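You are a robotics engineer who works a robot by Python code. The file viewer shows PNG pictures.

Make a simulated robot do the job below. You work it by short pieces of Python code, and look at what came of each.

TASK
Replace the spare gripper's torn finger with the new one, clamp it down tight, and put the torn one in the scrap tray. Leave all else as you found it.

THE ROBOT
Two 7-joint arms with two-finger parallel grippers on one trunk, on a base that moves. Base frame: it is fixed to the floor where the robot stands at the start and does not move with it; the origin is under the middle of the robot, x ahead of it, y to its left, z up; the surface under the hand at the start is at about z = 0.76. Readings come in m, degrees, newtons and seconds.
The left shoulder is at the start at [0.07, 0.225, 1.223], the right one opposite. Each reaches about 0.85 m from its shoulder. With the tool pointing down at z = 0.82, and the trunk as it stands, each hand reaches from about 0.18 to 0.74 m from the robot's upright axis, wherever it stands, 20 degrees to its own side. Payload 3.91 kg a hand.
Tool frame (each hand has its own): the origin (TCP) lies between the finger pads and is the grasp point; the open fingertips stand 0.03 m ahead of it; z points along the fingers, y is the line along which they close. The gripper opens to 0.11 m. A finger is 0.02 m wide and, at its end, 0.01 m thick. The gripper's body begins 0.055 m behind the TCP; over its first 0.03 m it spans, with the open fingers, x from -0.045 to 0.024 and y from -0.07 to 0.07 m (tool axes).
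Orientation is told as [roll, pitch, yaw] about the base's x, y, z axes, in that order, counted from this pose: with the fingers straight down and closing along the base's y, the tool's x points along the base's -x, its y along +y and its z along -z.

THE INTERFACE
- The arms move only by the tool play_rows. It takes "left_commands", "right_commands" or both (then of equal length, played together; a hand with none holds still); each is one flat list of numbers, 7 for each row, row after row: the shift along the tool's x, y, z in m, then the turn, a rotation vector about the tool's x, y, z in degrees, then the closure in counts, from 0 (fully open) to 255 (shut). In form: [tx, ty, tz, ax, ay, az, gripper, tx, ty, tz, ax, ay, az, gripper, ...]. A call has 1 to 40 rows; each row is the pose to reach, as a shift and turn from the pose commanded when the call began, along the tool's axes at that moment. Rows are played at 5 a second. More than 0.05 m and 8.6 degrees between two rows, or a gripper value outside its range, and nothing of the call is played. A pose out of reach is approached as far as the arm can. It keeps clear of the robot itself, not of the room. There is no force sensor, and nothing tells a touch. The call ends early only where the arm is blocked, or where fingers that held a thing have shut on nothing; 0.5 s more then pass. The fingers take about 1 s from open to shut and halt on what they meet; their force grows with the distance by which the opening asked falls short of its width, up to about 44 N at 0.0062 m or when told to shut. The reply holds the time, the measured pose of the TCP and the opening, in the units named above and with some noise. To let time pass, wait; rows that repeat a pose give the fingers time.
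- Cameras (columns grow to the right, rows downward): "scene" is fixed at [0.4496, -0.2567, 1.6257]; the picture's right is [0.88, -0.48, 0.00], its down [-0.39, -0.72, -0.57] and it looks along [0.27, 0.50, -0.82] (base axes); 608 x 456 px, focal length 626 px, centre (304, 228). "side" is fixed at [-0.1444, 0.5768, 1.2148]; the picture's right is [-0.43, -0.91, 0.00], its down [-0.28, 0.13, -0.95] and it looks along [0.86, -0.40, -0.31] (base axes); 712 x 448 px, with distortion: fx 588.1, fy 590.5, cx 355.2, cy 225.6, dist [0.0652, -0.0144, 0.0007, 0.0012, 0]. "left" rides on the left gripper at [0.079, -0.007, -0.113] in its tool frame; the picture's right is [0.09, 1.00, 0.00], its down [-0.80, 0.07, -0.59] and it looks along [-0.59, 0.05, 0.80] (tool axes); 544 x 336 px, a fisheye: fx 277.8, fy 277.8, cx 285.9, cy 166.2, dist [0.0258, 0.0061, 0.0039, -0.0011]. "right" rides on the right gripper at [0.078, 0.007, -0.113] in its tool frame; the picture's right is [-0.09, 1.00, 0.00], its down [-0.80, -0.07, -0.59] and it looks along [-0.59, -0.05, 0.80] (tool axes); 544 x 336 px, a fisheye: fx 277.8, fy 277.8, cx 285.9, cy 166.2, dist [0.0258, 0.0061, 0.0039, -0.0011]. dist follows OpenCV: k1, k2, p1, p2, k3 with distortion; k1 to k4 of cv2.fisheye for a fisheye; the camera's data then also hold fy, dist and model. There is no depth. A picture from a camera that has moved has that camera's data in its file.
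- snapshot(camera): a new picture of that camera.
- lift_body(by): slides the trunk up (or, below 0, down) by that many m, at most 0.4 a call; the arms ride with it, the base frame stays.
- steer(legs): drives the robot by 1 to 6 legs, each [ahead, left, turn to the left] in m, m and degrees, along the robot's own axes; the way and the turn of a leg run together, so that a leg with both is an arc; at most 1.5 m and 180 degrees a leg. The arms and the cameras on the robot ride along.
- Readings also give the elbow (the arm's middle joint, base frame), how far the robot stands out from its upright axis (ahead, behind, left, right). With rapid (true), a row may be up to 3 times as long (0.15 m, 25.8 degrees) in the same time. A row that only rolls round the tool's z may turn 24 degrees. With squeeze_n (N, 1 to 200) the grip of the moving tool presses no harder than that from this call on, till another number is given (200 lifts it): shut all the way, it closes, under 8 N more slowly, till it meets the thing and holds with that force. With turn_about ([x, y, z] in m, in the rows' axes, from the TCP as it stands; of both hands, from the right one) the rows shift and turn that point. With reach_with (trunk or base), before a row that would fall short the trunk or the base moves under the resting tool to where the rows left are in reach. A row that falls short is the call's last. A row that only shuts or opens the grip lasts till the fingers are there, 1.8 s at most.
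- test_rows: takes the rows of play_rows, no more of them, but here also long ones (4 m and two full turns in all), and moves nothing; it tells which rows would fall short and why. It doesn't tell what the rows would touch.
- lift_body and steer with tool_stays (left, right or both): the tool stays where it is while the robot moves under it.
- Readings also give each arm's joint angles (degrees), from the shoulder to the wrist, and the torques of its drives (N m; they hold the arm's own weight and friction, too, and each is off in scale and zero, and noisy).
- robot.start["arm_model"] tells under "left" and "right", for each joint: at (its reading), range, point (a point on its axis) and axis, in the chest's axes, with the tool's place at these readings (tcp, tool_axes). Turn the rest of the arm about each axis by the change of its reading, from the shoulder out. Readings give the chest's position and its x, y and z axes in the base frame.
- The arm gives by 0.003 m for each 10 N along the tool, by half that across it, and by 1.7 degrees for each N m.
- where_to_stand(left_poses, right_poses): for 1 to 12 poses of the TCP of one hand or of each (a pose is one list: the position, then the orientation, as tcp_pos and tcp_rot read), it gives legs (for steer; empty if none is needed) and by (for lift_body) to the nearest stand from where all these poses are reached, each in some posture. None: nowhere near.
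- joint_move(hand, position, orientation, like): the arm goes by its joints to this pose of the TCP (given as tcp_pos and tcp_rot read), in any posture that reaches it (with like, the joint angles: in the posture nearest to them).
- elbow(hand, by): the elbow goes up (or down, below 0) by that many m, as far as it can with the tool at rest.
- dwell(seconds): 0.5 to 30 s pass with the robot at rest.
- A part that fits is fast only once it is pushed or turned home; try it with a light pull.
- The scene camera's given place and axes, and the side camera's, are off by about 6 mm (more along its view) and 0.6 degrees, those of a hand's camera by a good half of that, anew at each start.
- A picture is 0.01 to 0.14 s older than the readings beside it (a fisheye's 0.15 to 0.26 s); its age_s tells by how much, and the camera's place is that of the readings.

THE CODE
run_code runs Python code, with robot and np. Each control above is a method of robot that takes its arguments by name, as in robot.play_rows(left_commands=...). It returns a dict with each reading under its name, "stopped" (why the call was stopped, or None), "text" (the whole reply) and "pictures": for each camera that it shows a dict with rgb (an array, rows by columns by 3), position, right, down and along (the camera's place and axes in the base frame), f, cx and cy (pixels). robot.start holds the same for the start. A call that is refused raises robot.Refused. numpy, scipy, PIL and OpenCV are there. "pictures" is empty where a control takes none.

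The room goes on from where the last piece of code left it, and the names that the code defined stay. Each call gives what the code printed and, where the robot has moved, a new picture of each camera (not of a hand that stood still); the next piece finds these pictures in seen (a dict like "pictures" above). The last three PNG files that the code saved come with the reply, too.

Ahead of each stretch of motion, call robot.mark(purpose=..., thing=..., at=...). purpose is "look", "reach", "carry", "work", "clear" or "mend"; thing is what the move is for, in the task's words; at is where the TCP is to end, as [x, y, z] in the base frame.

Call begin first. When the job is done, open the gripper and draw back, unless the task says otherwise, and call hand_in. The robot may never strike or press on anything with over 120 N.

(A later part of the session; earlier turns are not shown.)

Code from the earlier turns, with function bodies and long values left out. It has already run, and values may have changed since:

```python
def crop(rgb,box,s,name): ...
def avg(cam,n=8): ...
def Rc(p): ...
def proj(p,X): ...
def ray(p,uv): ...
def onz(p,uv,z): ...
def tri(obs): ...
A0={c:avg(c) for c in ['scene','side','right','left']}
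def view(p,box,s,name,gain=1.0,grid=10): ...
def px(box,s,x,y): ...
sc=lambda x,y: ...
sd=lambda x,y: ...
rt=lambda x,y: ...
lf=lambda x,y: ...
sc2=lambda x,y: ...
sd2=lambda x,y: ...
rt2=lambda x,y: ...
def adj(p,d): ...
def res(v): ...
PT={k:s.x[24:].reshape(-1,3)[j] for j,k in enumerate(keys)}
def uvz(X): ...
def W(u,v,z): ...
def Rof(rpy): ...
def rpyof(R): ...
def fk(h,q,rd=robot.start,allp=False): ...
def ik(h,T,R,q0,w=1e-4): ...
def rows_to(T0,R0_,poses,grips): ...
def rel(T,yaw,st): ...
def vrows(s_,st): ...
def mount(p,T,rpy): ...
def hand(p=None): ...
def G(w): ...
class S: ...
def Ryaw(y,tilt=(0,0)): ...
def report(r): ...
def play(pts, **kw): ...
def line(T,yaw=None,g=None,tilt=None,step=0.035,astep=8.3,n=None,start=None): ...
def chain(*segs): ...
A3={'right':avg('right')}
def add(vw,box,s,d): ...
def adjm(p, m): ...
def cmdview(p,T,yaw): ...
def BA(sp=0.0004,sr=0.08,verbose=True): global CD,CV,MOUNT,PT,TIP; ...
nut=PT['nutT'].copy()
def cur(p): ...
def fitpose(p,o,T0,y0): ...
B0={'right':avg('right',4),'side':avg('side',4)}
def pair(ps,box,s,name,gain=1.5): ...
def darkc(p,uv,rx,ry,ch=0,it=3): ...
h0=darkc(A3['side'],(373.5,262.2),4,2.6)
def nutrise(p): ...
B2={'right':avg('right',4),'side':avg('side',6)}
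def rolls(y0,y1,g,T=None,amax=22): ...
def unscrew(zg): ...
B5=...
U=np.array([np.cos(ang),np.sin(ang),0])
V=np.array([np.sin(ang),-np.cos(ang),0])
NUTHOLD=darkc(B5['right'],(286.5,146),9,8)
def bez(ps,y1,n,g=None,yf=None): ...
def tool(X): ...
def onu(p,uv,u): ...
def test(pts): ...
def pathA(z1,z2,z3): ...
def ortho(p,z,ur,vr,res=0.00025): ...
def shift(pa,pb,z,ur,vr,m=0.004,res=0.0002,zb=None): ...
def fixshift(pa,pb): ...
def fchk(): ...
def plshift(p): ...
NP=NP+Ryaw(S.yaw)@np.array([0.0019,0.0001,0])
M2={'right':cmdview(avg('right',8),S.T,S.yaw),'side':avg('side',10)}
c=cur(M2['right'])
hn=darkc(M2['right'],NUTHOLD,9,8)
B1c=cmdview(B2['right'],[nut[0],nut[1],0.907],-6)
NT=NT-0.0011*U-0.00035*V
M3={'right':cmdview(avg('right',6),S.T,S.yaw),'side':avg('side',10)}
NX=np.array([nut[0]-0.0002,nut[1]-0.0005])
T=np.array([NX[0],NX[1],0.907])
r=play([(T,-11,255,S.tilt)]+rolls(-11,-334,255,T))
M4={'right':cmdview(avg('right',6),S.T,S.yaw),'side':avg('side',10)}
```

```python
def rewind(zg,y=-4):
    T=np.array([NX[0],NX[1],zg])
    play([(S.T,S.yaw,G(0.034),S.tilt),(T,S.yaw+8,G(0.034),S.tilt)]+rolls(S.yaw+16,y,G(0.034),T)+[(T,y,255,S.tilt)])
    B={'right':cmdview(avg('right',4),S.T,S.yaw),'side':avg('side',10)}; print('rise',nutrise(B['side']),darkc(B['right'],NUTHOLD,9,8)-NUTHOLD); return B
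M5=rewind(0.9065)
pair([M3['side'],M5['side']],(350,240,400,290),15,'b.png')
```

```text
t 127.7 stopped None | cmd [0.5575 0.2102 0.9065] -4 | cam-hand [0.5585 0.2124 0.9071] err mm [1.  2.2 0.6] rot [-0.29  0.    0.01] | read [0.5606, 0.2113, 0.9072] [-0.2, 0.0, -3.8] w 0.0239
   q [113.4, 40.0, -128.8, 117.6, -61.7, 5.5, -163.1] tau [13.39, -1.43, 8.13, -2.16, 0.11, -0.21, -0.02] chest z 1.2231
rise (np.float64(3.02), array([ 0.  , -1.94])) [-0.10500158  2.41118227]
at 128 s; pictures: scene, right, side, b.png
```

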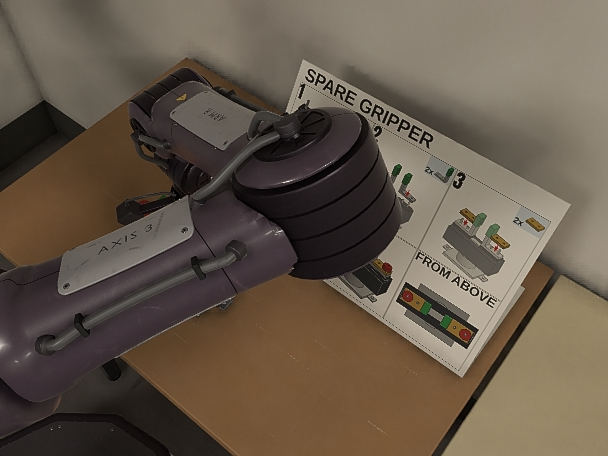

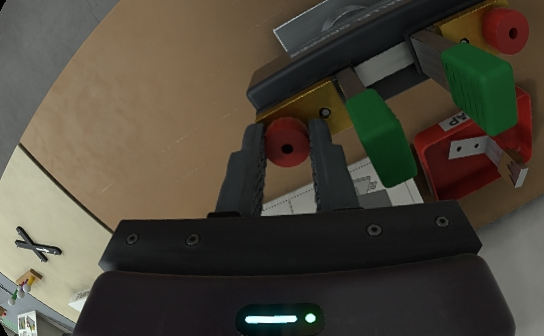

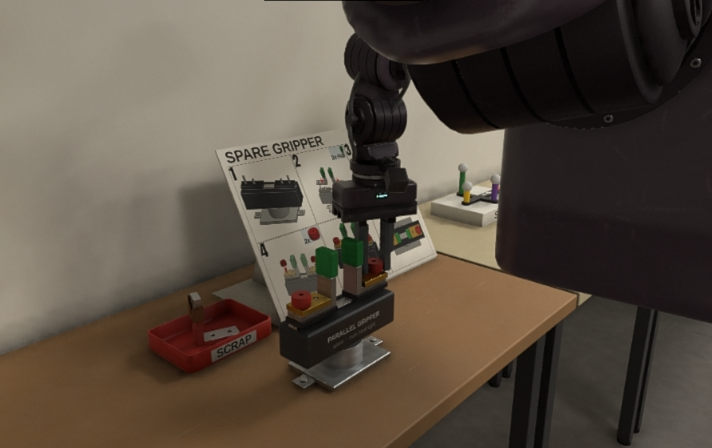

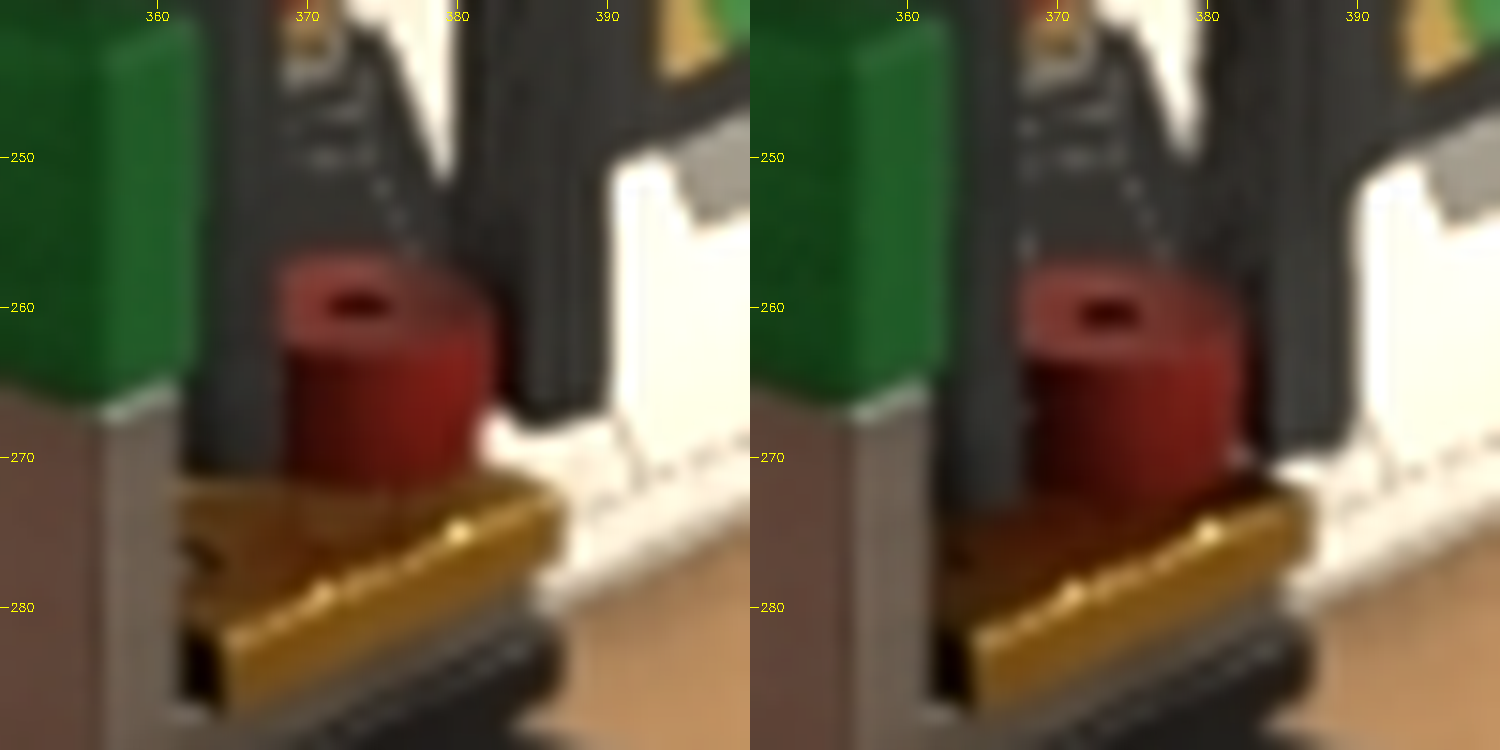

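```python
for i in range(3):
    r=play(rolls(-4,-334,255))
    if r['stopped'] or abs(r['right_joint torques'][6])>0.3: break
    M6=rewind(0.9065 if i<2 else 0.906)
    if nutrise(M6['side'])[0]<0.9: break
pair([A3['side'],M6['side']],(350,240,400,290),15,'b.png')
```

```text
t 132.1 stopped None | cmd [0.5575 0.2102 0.9065] -334.0 | cam-hand [0.5567 0.211  0.9061] err mm [-0.8  0.8 -0.4] rot [-0.25 -0.    0.11] | read [0.5601, 0.2115, 0.9071] [-0.2, -0.1, 26.2] w 0.0239
   q [100.8, 45.7, -112.9, 116.6, -73.2, -0.3, 163.4] tau [15.64, 0.27, 9.46, -0.09, -0.88, 0.32, -0.03] chest z 1.2244
t 137.3 stopped None | cmd [0.5575 0.2102 0.9065] -4 | cam-hand [0.5581 0.2119 0.9084] err mm [0.6 1.8 1.9] rot [-0.2   0.1  -0.03] | read [0.5589, 0.2116, 0.9105] [-0.2, 0.0, -3.9] w 0.0239
   q [116.3, 38.8, -131.8, 118.4, -59.2, 6.7, -162.1] tau [13.6, -0.83, 6.78, -1.98, -0.8, 0.07, -0.01] chest z 1.2232
rise (np.float64(1.91), array([ 0.11, -1.22])) [-0.13284004  0.48547111]
t 141.1 stopped None | cmd [0.5575 0.2102 0.9065] -334.0 | cam-hand [0.5582 0.2113 0.9097] err mm [0.6 1.2 3.2] rot [-0.02 -0.05 -0.2 ] | read [0.5585, 0.2116, 0.9092] [0.1, -0.1, 25.9] w 0.0239
   q [101.0, 45.9, -112.8, 116.7, -73.3, 0.1, 163.6] tau [13.38, 0.87, 8.11, -1.34, -1.1, -0.1, -0.02] chest z 1.2227
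t 146.2 stopped None | cmd [0.5575 0.2102 0.9065] -4 | cam-hand [0.5575 0.2102 0.9102] err mm [-0.   0.1  3.7] rot [ 0.35 -0.02  0.21] | read [0.5598, 0.2103, 0.9104] [0.4, 0.0, -3.7] w 0.024
   q [114.9, 40.2, -130.1, 118.4, -60.4, 5.7, -163.0] tau [13.41, -1.44, 6.96, -1.95, -0.66, 0.19, -0.03] chest z 1.2237
rise (np.float64(1.39), array([ 0.04, -0.89])) [ 1.42201673 -1.30504732]
t 150.0 stopped None | cmd [0.5575 0.2102 0.9065] -334.0 | cam-hand [0.558  0.2113 0.9091] err mm [0.5 1.2 2.6] rot [ 0.06  0.1  -0.31] | read [0.5595, 0.2123, 0.9092] [0.1, -0.1, 25.8] w 0.0239
   q [99.7, 46.4, -111.3, 116.6, -74.2, -0.5, 163.3] tau [13.44, 1.28, 7.91, -0.84, -1.54, 0.38, -0.07] chest z 1.2236
t 155.0 stopped None | cmd [0.5575 0.2102 0.906 ] -4 | cam-hand [0.5576 0.2113 0.9095] err mm [0.  1.2 3.5] rot [ 0.3   0.13 -0.09] | read [0.5592, 0.2124, 0.9094] [0.4, 0.2, -3.9] w 0.0239
   q [114.9, 40.1, -130.1, 118.3, -60.4, 5.9, -162.8] tau [13.33, -1.26, 6.87, -1.91, -0.89, 0.13, -0.05] chest z 1.2232
rise (np.float64(0.13), array([-0.01, -0.09])) [-0.18078406 -0.81597972]
at 155 s; pictures: scene, side, b.png
```

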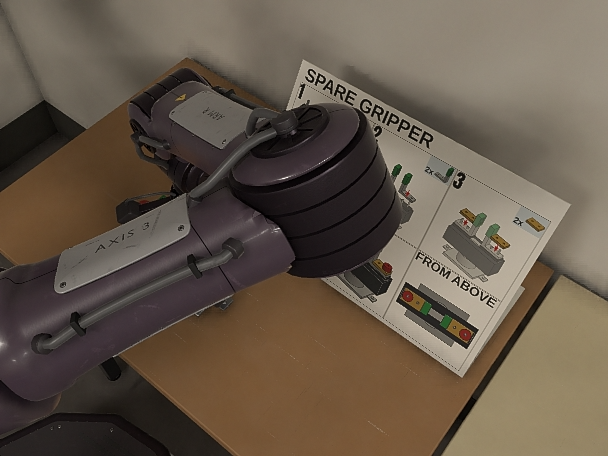

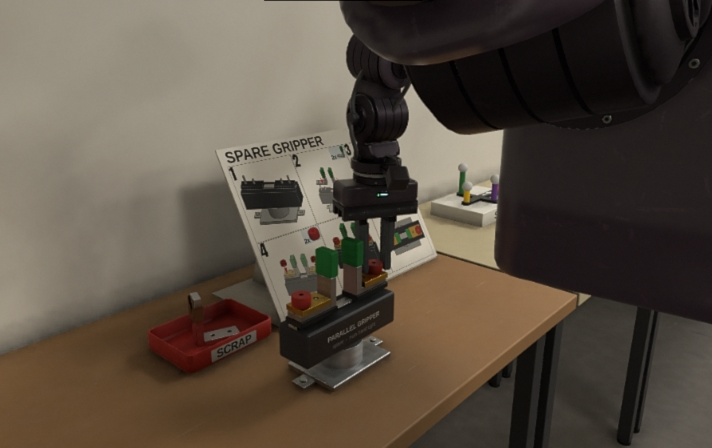

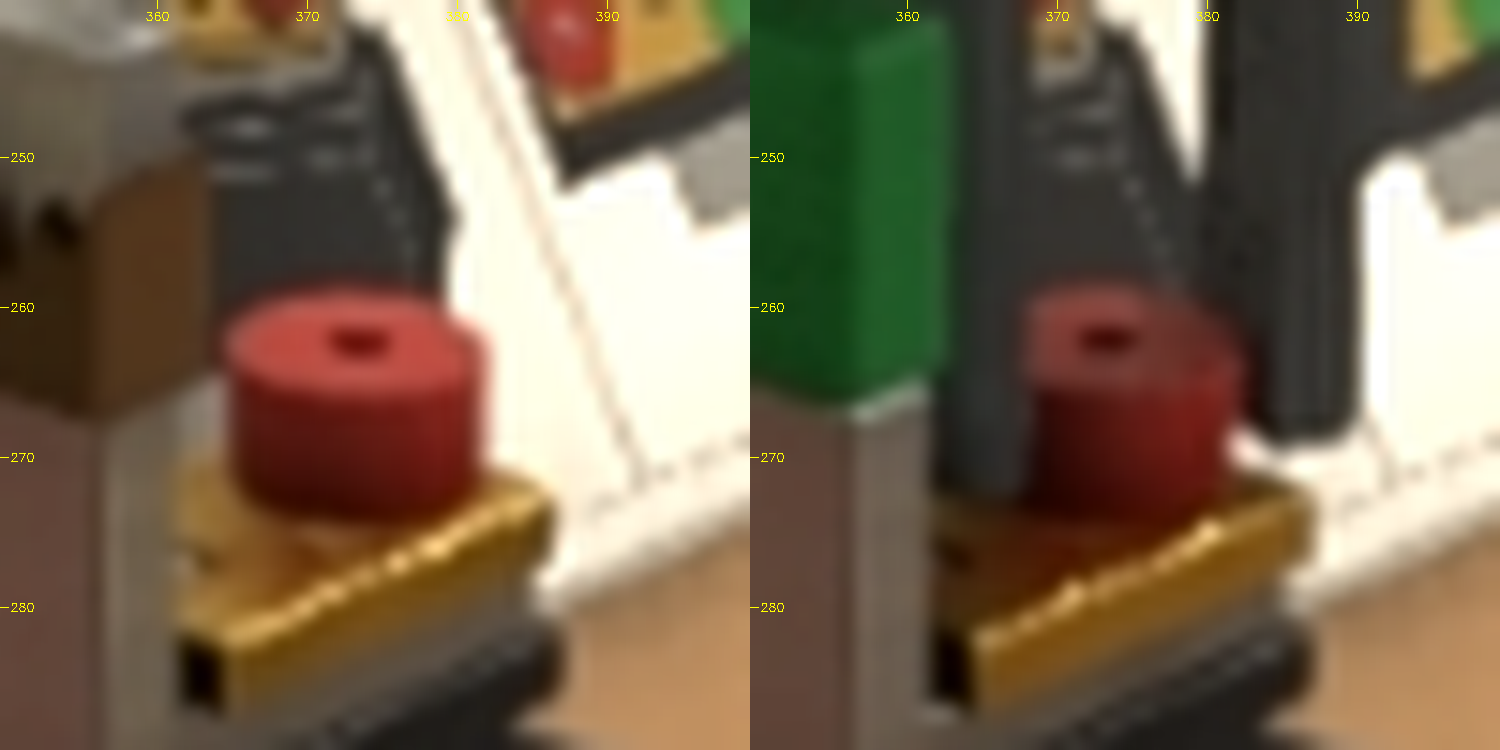

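```python
r=play(rolls(-4,-104,255,amax=20))
for i in range(6):
    if r['stopped'] or abs(r['right_joint torques'][6]+0.05)>0.3: break
    r=play([(S.T,S.yaw-8,255,S.tilt),(S.T,S.yaw-16,255,S.tilt)])
M7={'right':cmdview(avg('right',8),S.T,S.yaw),'side':avg('side',10)}
pair([M6['right'],M7['right']],(245,95,335,175),8,'a.png',2)
```

```text
t 156.8 stopped None | cmd [0.5575 0.2102 0.906 ] -104.0 | cam-hand [0.5601 0.2129 0.908 ] err mm [2.5 2.7 2. ] rot [ 0.2  -0.22  0.13] | read [0.5597, 0.212, 0.9105] [0.2, 0.3, -103.9] w 0.0239
   q [106.6, 44.2, -119.6, 117.5, -68.4, 2.0, -65.3] tau [12.82, -0.45, 7.26, -1.06, -1.25, 0.48, -0.01] chest z 1.2227
t 157.6 stopped None | cmd [0.5575 0.2102 0.906 ] -120.0 | cam-hand [0.5594 0.2131 0.9089] err mm [1.9 2.9 2.9] rot [ 0.36 -0.28  0.  ] | read [0.5598, 0.2119, 0.9105] [0.1, 0.4, -119.8] w 0.0239
   q [105.0, 44.8, -117.7, 117.3, -69.8, 1.3, -49.7] tau [12.83, 0.09, 7.66, -1.14, -1.13, 0.49, 0.06] chest z 1.2227
t 158.3 stopped None | cmd [0.5575 0.2102 0.906 ] -136.0 | cam-hand [0.5595 0.2134 0.9094] err mm [1.9 3.2 3.4] rot [ 0.15 -0.43  0.56] | read [0.56, 0.2118, 0.9104] [0.1, 0.4, -135.3] w 0.0239
   q [104.3, 44.9, -116.8, 117.2, -70.4, 0.9, -34.3] tau [12.34, -0.72, 7.65, -0.18, -1.1, 0.51, 0.27] chest z 1.2237
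at 158 s; pictures: scene, right, side, a.png
```

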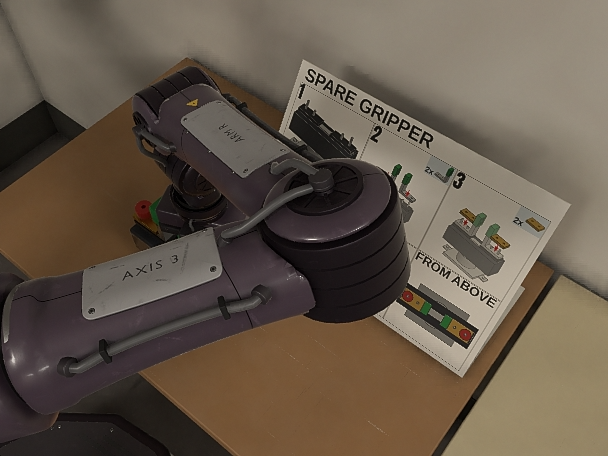

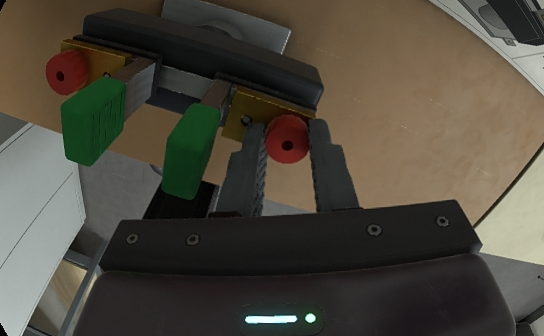

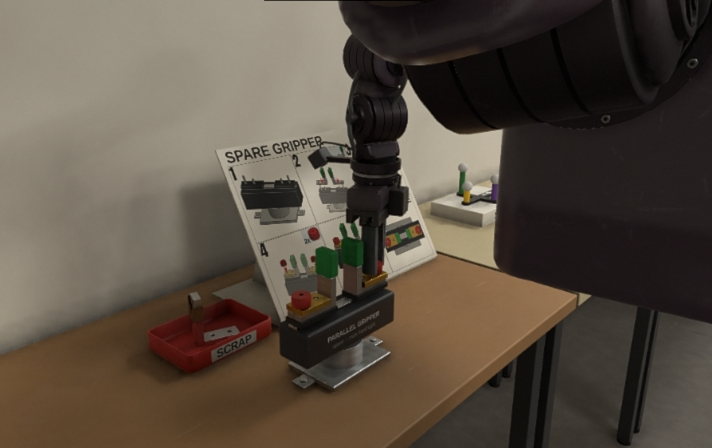

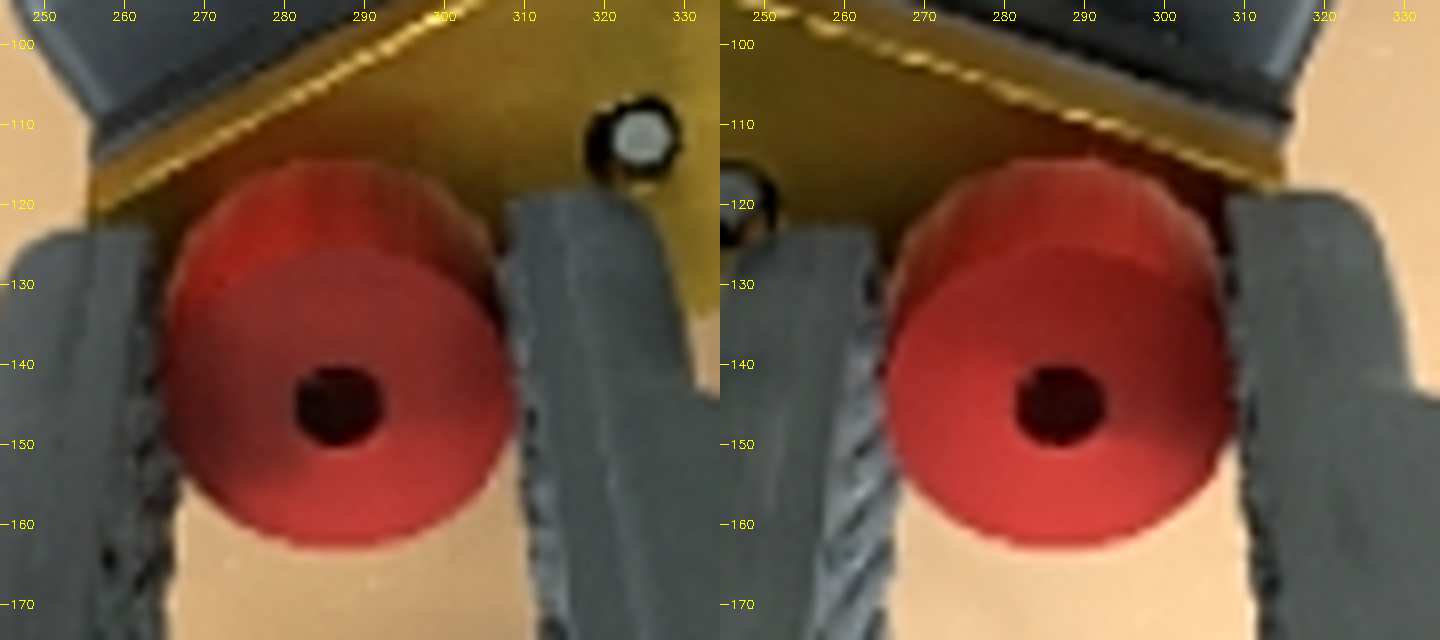

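```python
prev=0.27
for i in range(5):
    r=play([(S.T,S.yaw-6,255,S.tilt),(S.T,S.yaw-11,255,S.tilt)]); tq=r['right_joint torques'][6]
    if r['stopped'] or tq>0.75 or tq<prev+0.02: break
    prev=tq
M8={'right':cmdview(avg('right',8),S.T,S.yaw),'side':avg('side',10)}
pair([M7['right'],M8['right']],(245,95,335,175),8,'a.png',2)
```

```text
t 158.9 stopped None | cmd [0.5575 0.2102 0.906 ] -147.0 | cam-hand [0.5598 0.2122 0.9093] err mm [2.2 2.1 3.3] rot [ 0.2  -0.31  0.95] | read [0.5599, 0.2116, 0.9104] [0.0, 0.3, -145.9] w 0.024
   q [103.2, 45.2, -115.5, 117.1, -71.3, 0.5, -24.0] tau [11.63, -0.9, 7.51, -0.42, -0.71, 0.59, 0.41] chest z 1.2237
t 159.7 stopped None | cmd [0.5575 0.2102 0.906 ] -158.0 | cam-hand [0.5581 0.2111 0.9087] err mm [0.6 0.9 2.7] rot [-0.07 -0.08  1.17] | read [0.5591, 0.2114, 0.9105] [0.2, 0.1, -156.7] w 0.0243
   q [102.1, 45.5, -114.2, 116.8, -72.3, 0.4, -13.4] tau [12.82, 0.73, 8.12, -0.88, -0.7, 0.29, 0.55] chest z 1.2223
t 161.0 stopped None | cmd [0.5575 0.2102 0.906 ] -169.0 | cam-hand [0.5597 0.2102 0.9088] err mm [2.2 0.  2.8] rot [-0.03 -0.04  0.13] | read [0.5586, 0.2113, 0.9106] [0.0, 0.0, -168.8] w 0.0246
   q [102.3, 45.4, -114.4, 116.6, -72.2, 0.8, -1.5] tau [13.22, -0.1, 8.11, -2.38, -0.46, -0.48, 0.2] chest z 1.2221
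at 161 s; pictures: scene, right, side, a.png
```

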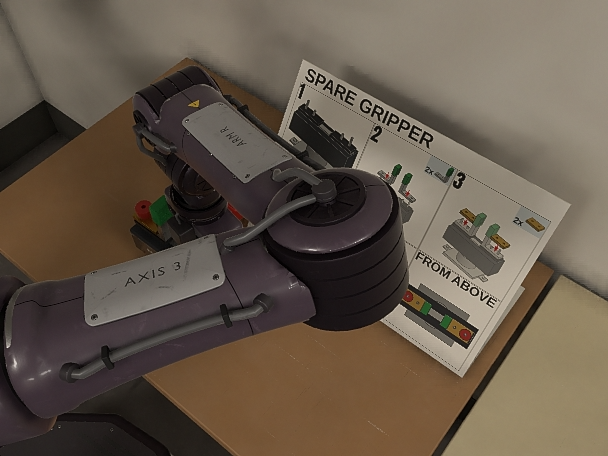

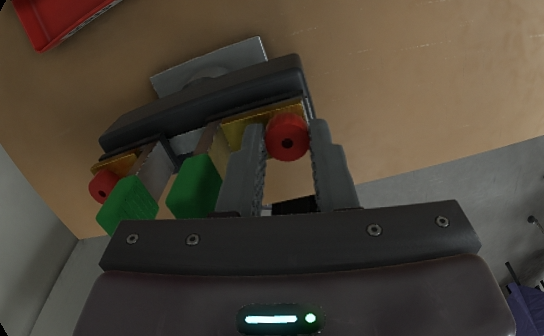

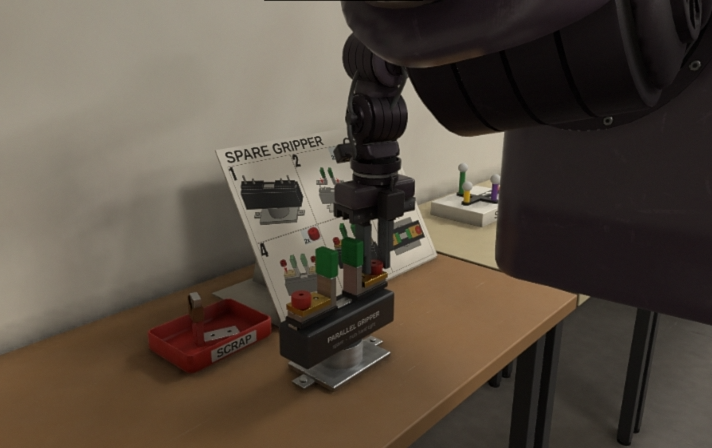

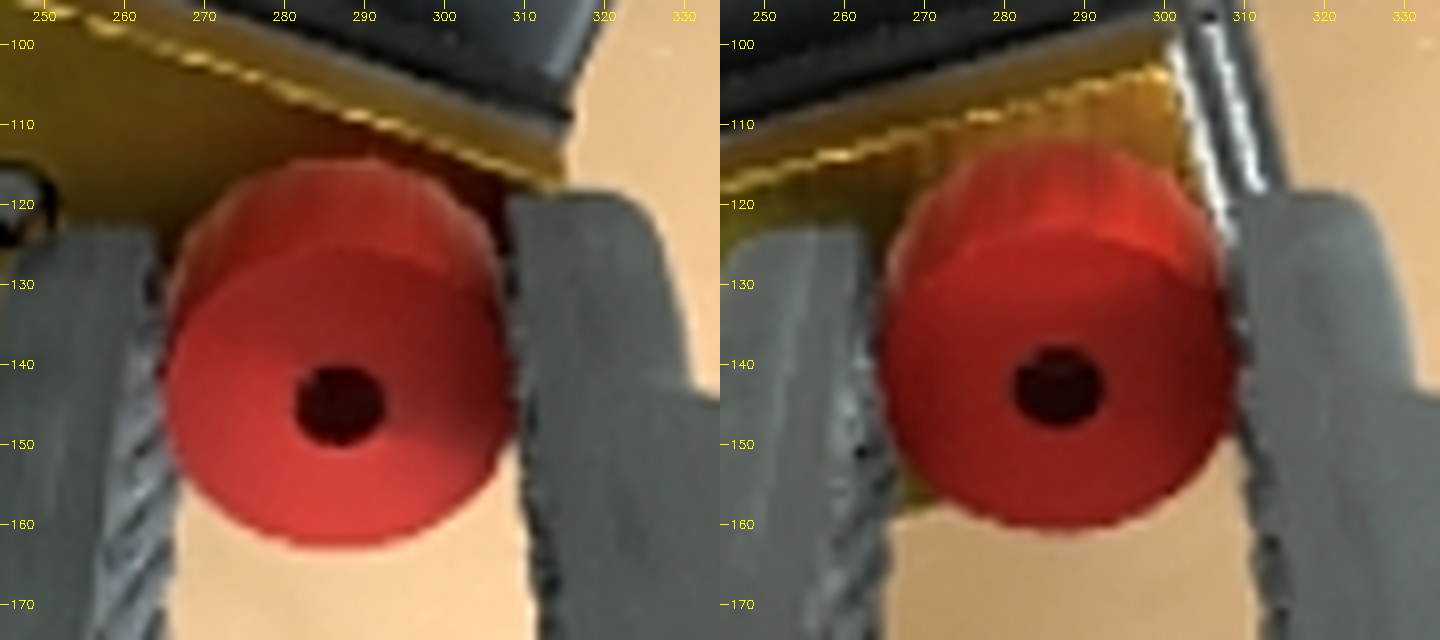

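```python
for i in range(3):
    r=play([(S.T,S.yaw-3.5,255,S.tilt),(S.T,S.yaw-7,255,S.tilt)])
    if r['right_joint torques'][6]>0.5: break
M9={'right':cmdview(avg('right',8),S.T,S.yaw),'side':avg('side',10)}
pair([M8['right'],M9['right']],(245,95,335,175),8,'a.png',2)
```

```text
t 162.0 stopped None | cmd [0.5575 0.2102 0.906 ] -176.0 | cam-hand [0.5586 0.2124 0.9083] err mm [1.1 2.2 2.3] rot [-0.03 -0.    0.28] | read [0.5602, 0.2102, 0.9099] [0.0, 0.0, -175.7] w 0.0246
   q [101.7, 45.5, -113.5, 116.3, -72.7, 0.6, 5.0] tau [13.07, -1.15, 8.38, -1.77, -0.17, -0.07, 0.23] chest z 1.222
t 162.6 stopped None | cmd [0.5575 0.2102 0.906 ] -183.0 | cam-hand [0.5589 0.212  0.9087] err mm [1.4 1.8 2.7] rot [-0.   -0.16  0.91] | read [0.5601, 0.2118, 0.9095] [0.1, 0.1, 177.9] w 0.024
   q [101.1, 45.8, -112.8, 116.5, -73.3, 0.2, 11.5] tau [12.51, 0.46, 8.01, -1.3, -0.4, -0.16, 0.34] chest z 1.2218
t 163.2 stopped None | cmd [0.5575 0.2102 0.906 ] -190.0 | cam-hand [0.5602 0.2116 0.9092] err mm [2.7 1.5 3.2] rot [-0.12 -0.01  1.08] | read [0.5598, 0.2119, 0.9094] [0.1, 0.0, 171.2] w 0.0242
   q [101.4, 45.4, -113.5, 116.3, -72.8, 0.4, 18.3] tau [13.09, 0.67, 8.25, -2.49, -0.21, -0.38, 0.51] chest z 1.2249
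at 163 s; pictures: scene, right, side, a.png
```

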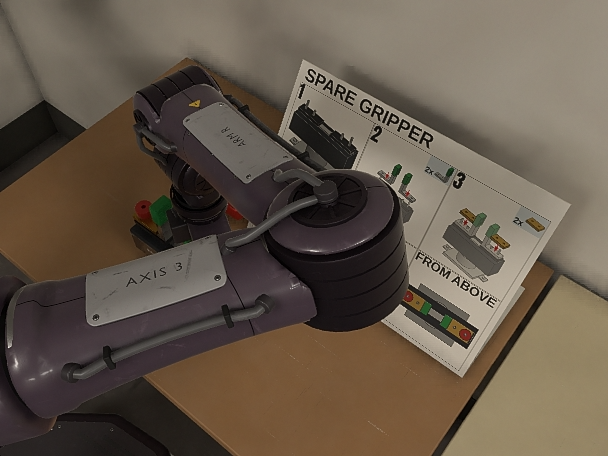

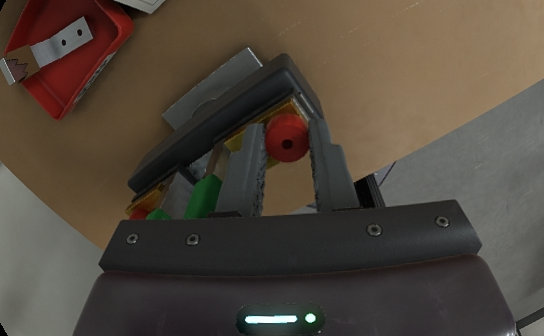

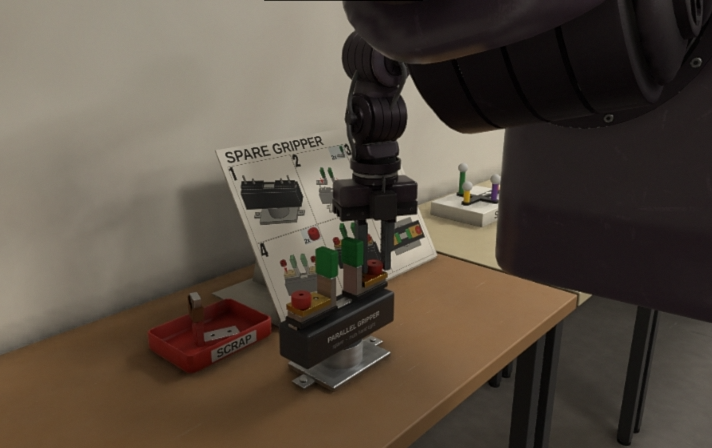

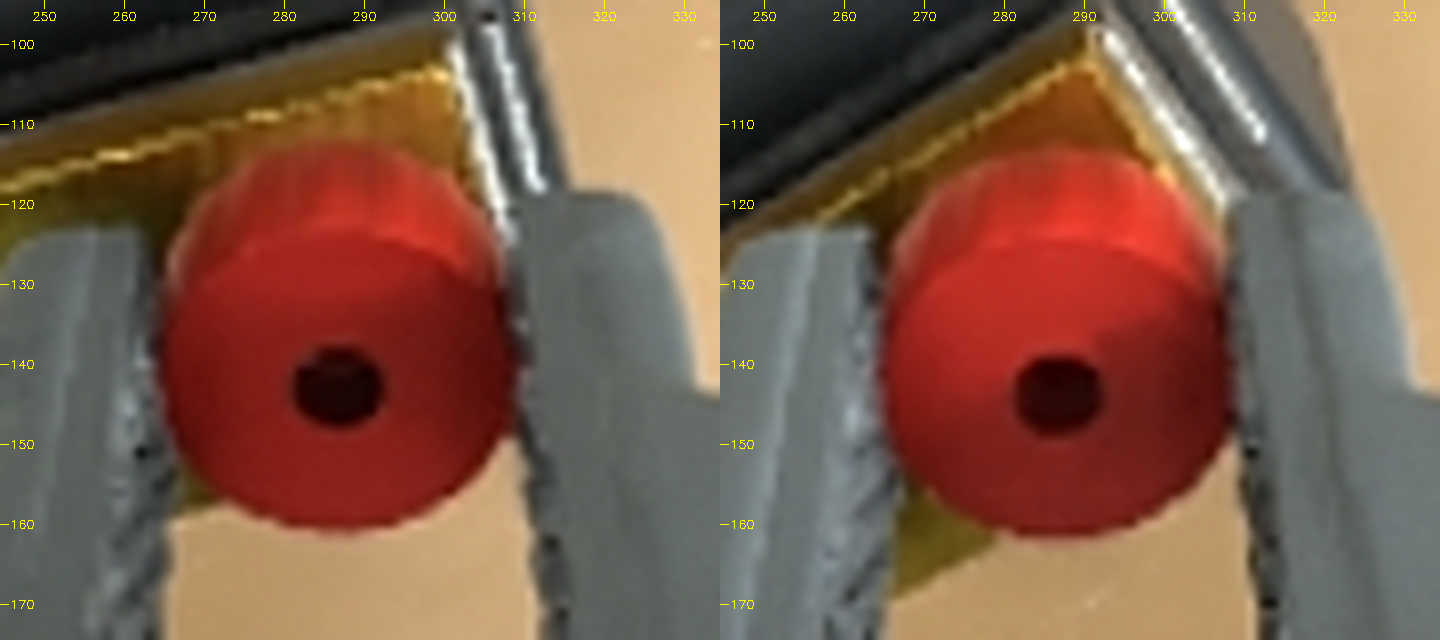

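```python
robot.mark(purpose='work',thing='thumb nut: check with a light pull',at=[float(NX[0]),float(NX[1]),0.910])
r=play(line(S.T+[0,0,0.004],n=2))
M10={'side':avg('side',10)}
print(nutrise(M9['side']),nutrise(M10['side']))
pair([A3['side'],M10['side']],(350,240,400,300),15,'b.png')
```

```text
t 163.7 stopped None | cmd [0.5575 0.2102 0.91  ] -190.0 | cam-hand [0.5586 0.2112 0.9098] err mm [ 1.1  1.1 -0.2] rot [-0.1   0.05  0.72] | read [0.5599, 0.2118, 0.9095] [0.1, -0.1, 170.7] w 0.0241
   q [101.4, 45.5, -113.3, 116.5, -72.9, 0.4, 18.8] tau [16.43, -0.18, 10.55, -1.97, -0.32, 0.04, 0.45] chest z 1.224
(np.float64(-0.12), array([0.19, 0.08])) (np.float64(-0.1), array([0.27, 0.07]))
at 164 s; pictures: scene, side, b.png
```

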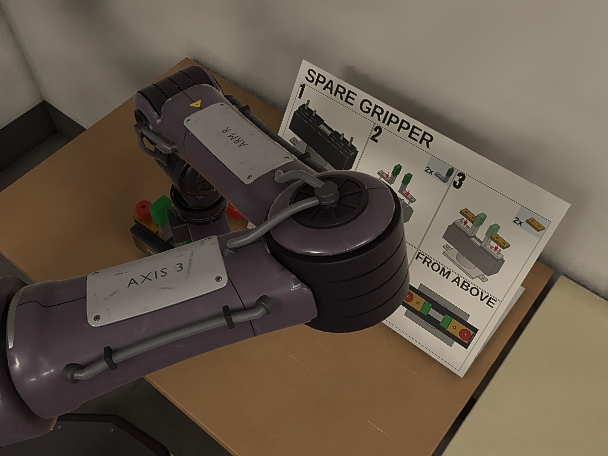

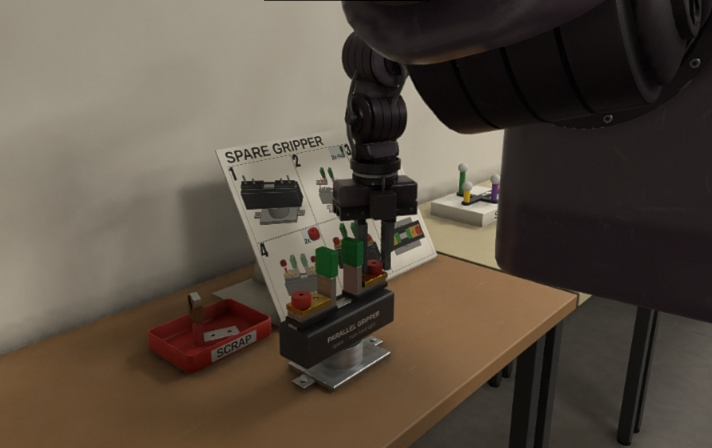

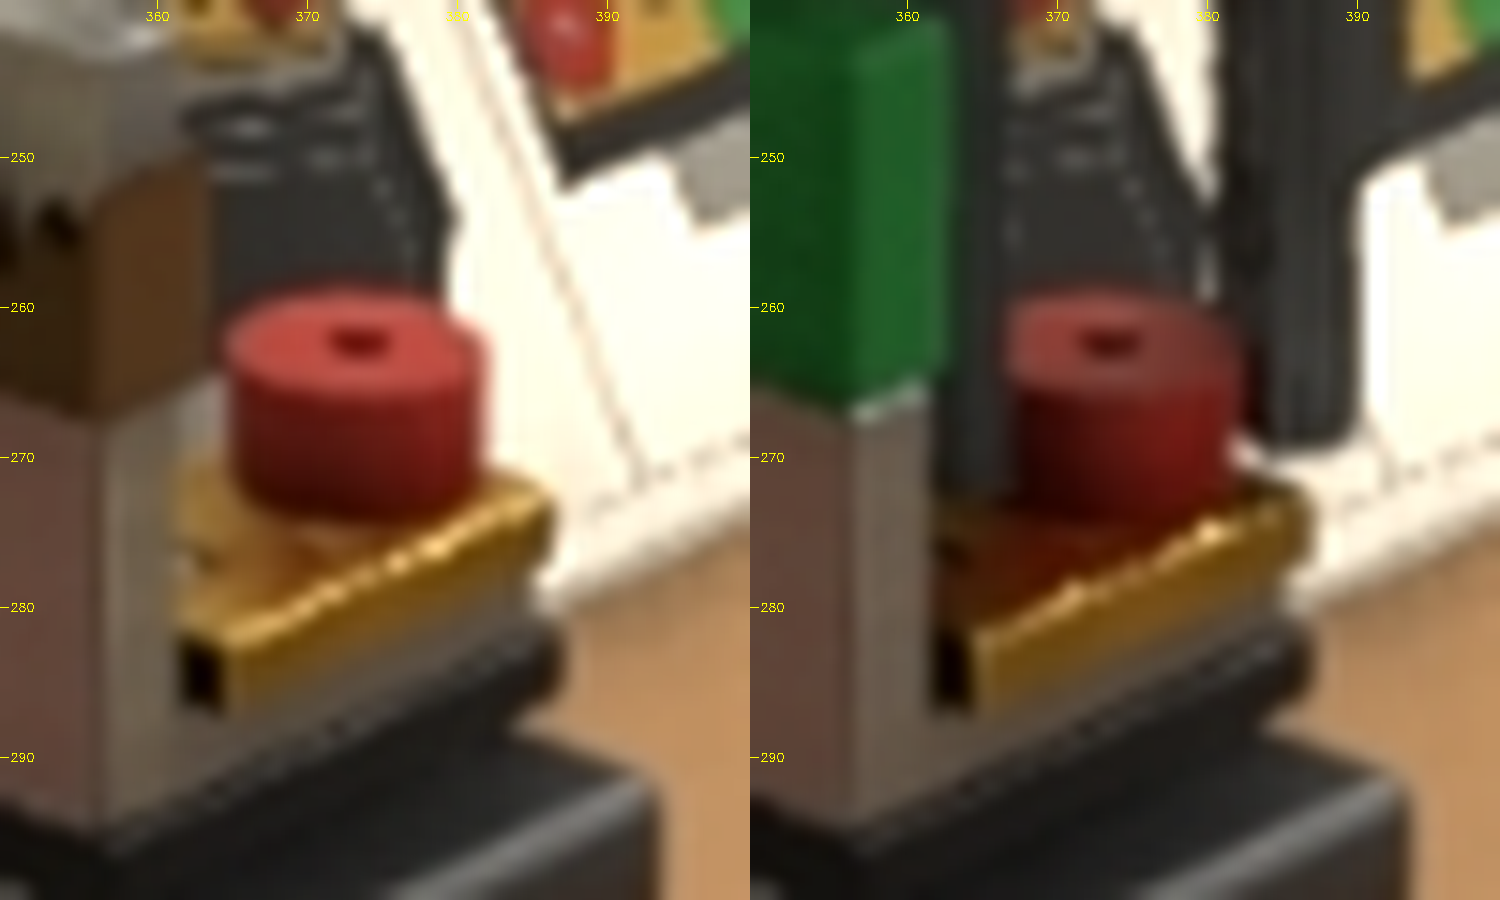

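```python
E=W(-0.06,-0.025,1.09)
robot.mark(purpose='clear',thing='spare gripper',at=list(map(float,E)))
r=play(chain(dict(T=S.T,g=G(0.035),n=1),dict(T=W(-0.075,0,0.985),n=3),dict(T=E,g=0,n=3)))
Z1={c:avg(c,6) for c in ('side','right','scene')}
pair([A0['side'],Z1['side']],(140,215,410,400),3,'a.png',1.5)
view(Z1['right'],(90,0,350,150),5,'b.png',1.5)
```

```text
t 166.4 stopped None | cmd [0.53   0.2124 1.09  ] -190.0 | cam-hand [0.5337 0.2119 1.0878] err mm [ 3.7 -0.5 -2.2] rot [-0.1   0.04 -0.22] | read [0.535, 0.2114, 1.0883] [0.0, 0.1, 169.9] w 0.1102
   q [140.3, 41.8, -120.5, 124.6, -74.2, 32.4, 27.6] tau [10.58, -2.37, 7.37, -4.77, -0.2, -0.08, -0.03] chest z 1.2227
at 166 s; pictures: scene, right, side, a.png, b.png
```

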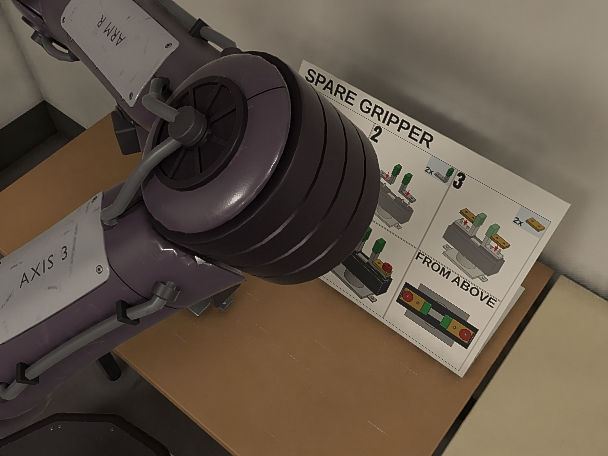

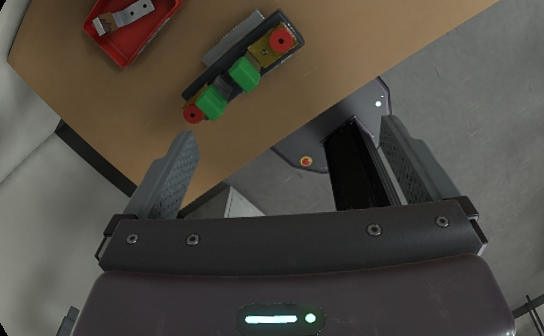

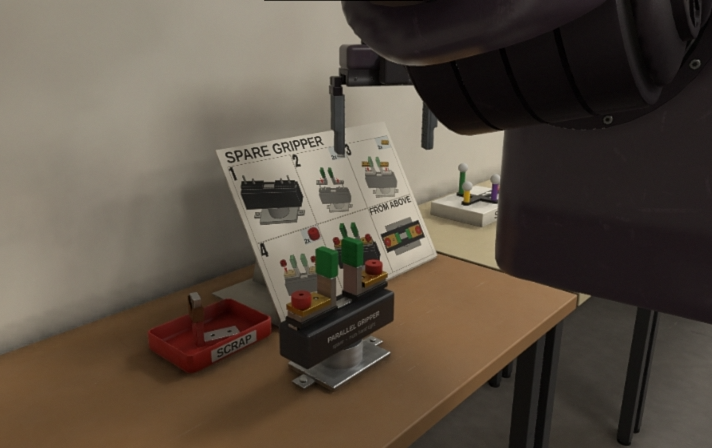

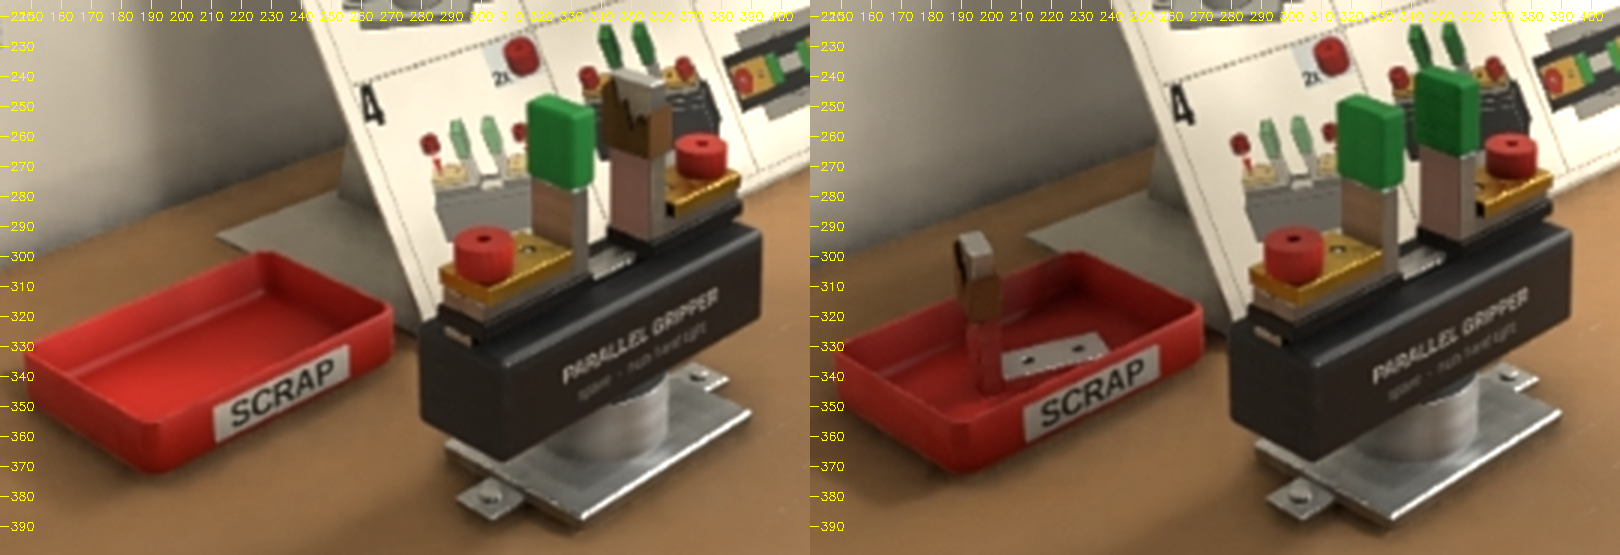

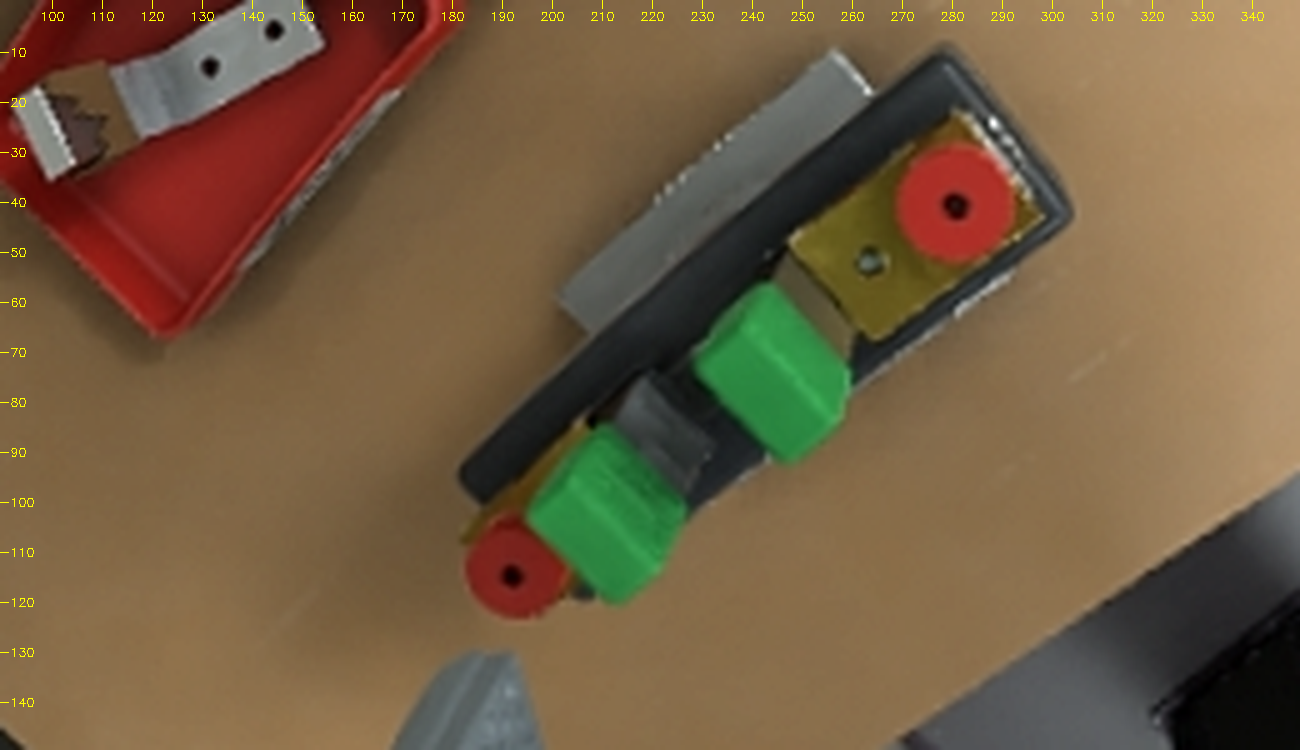

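Request:
hand_in()

```text
Handed in.
```

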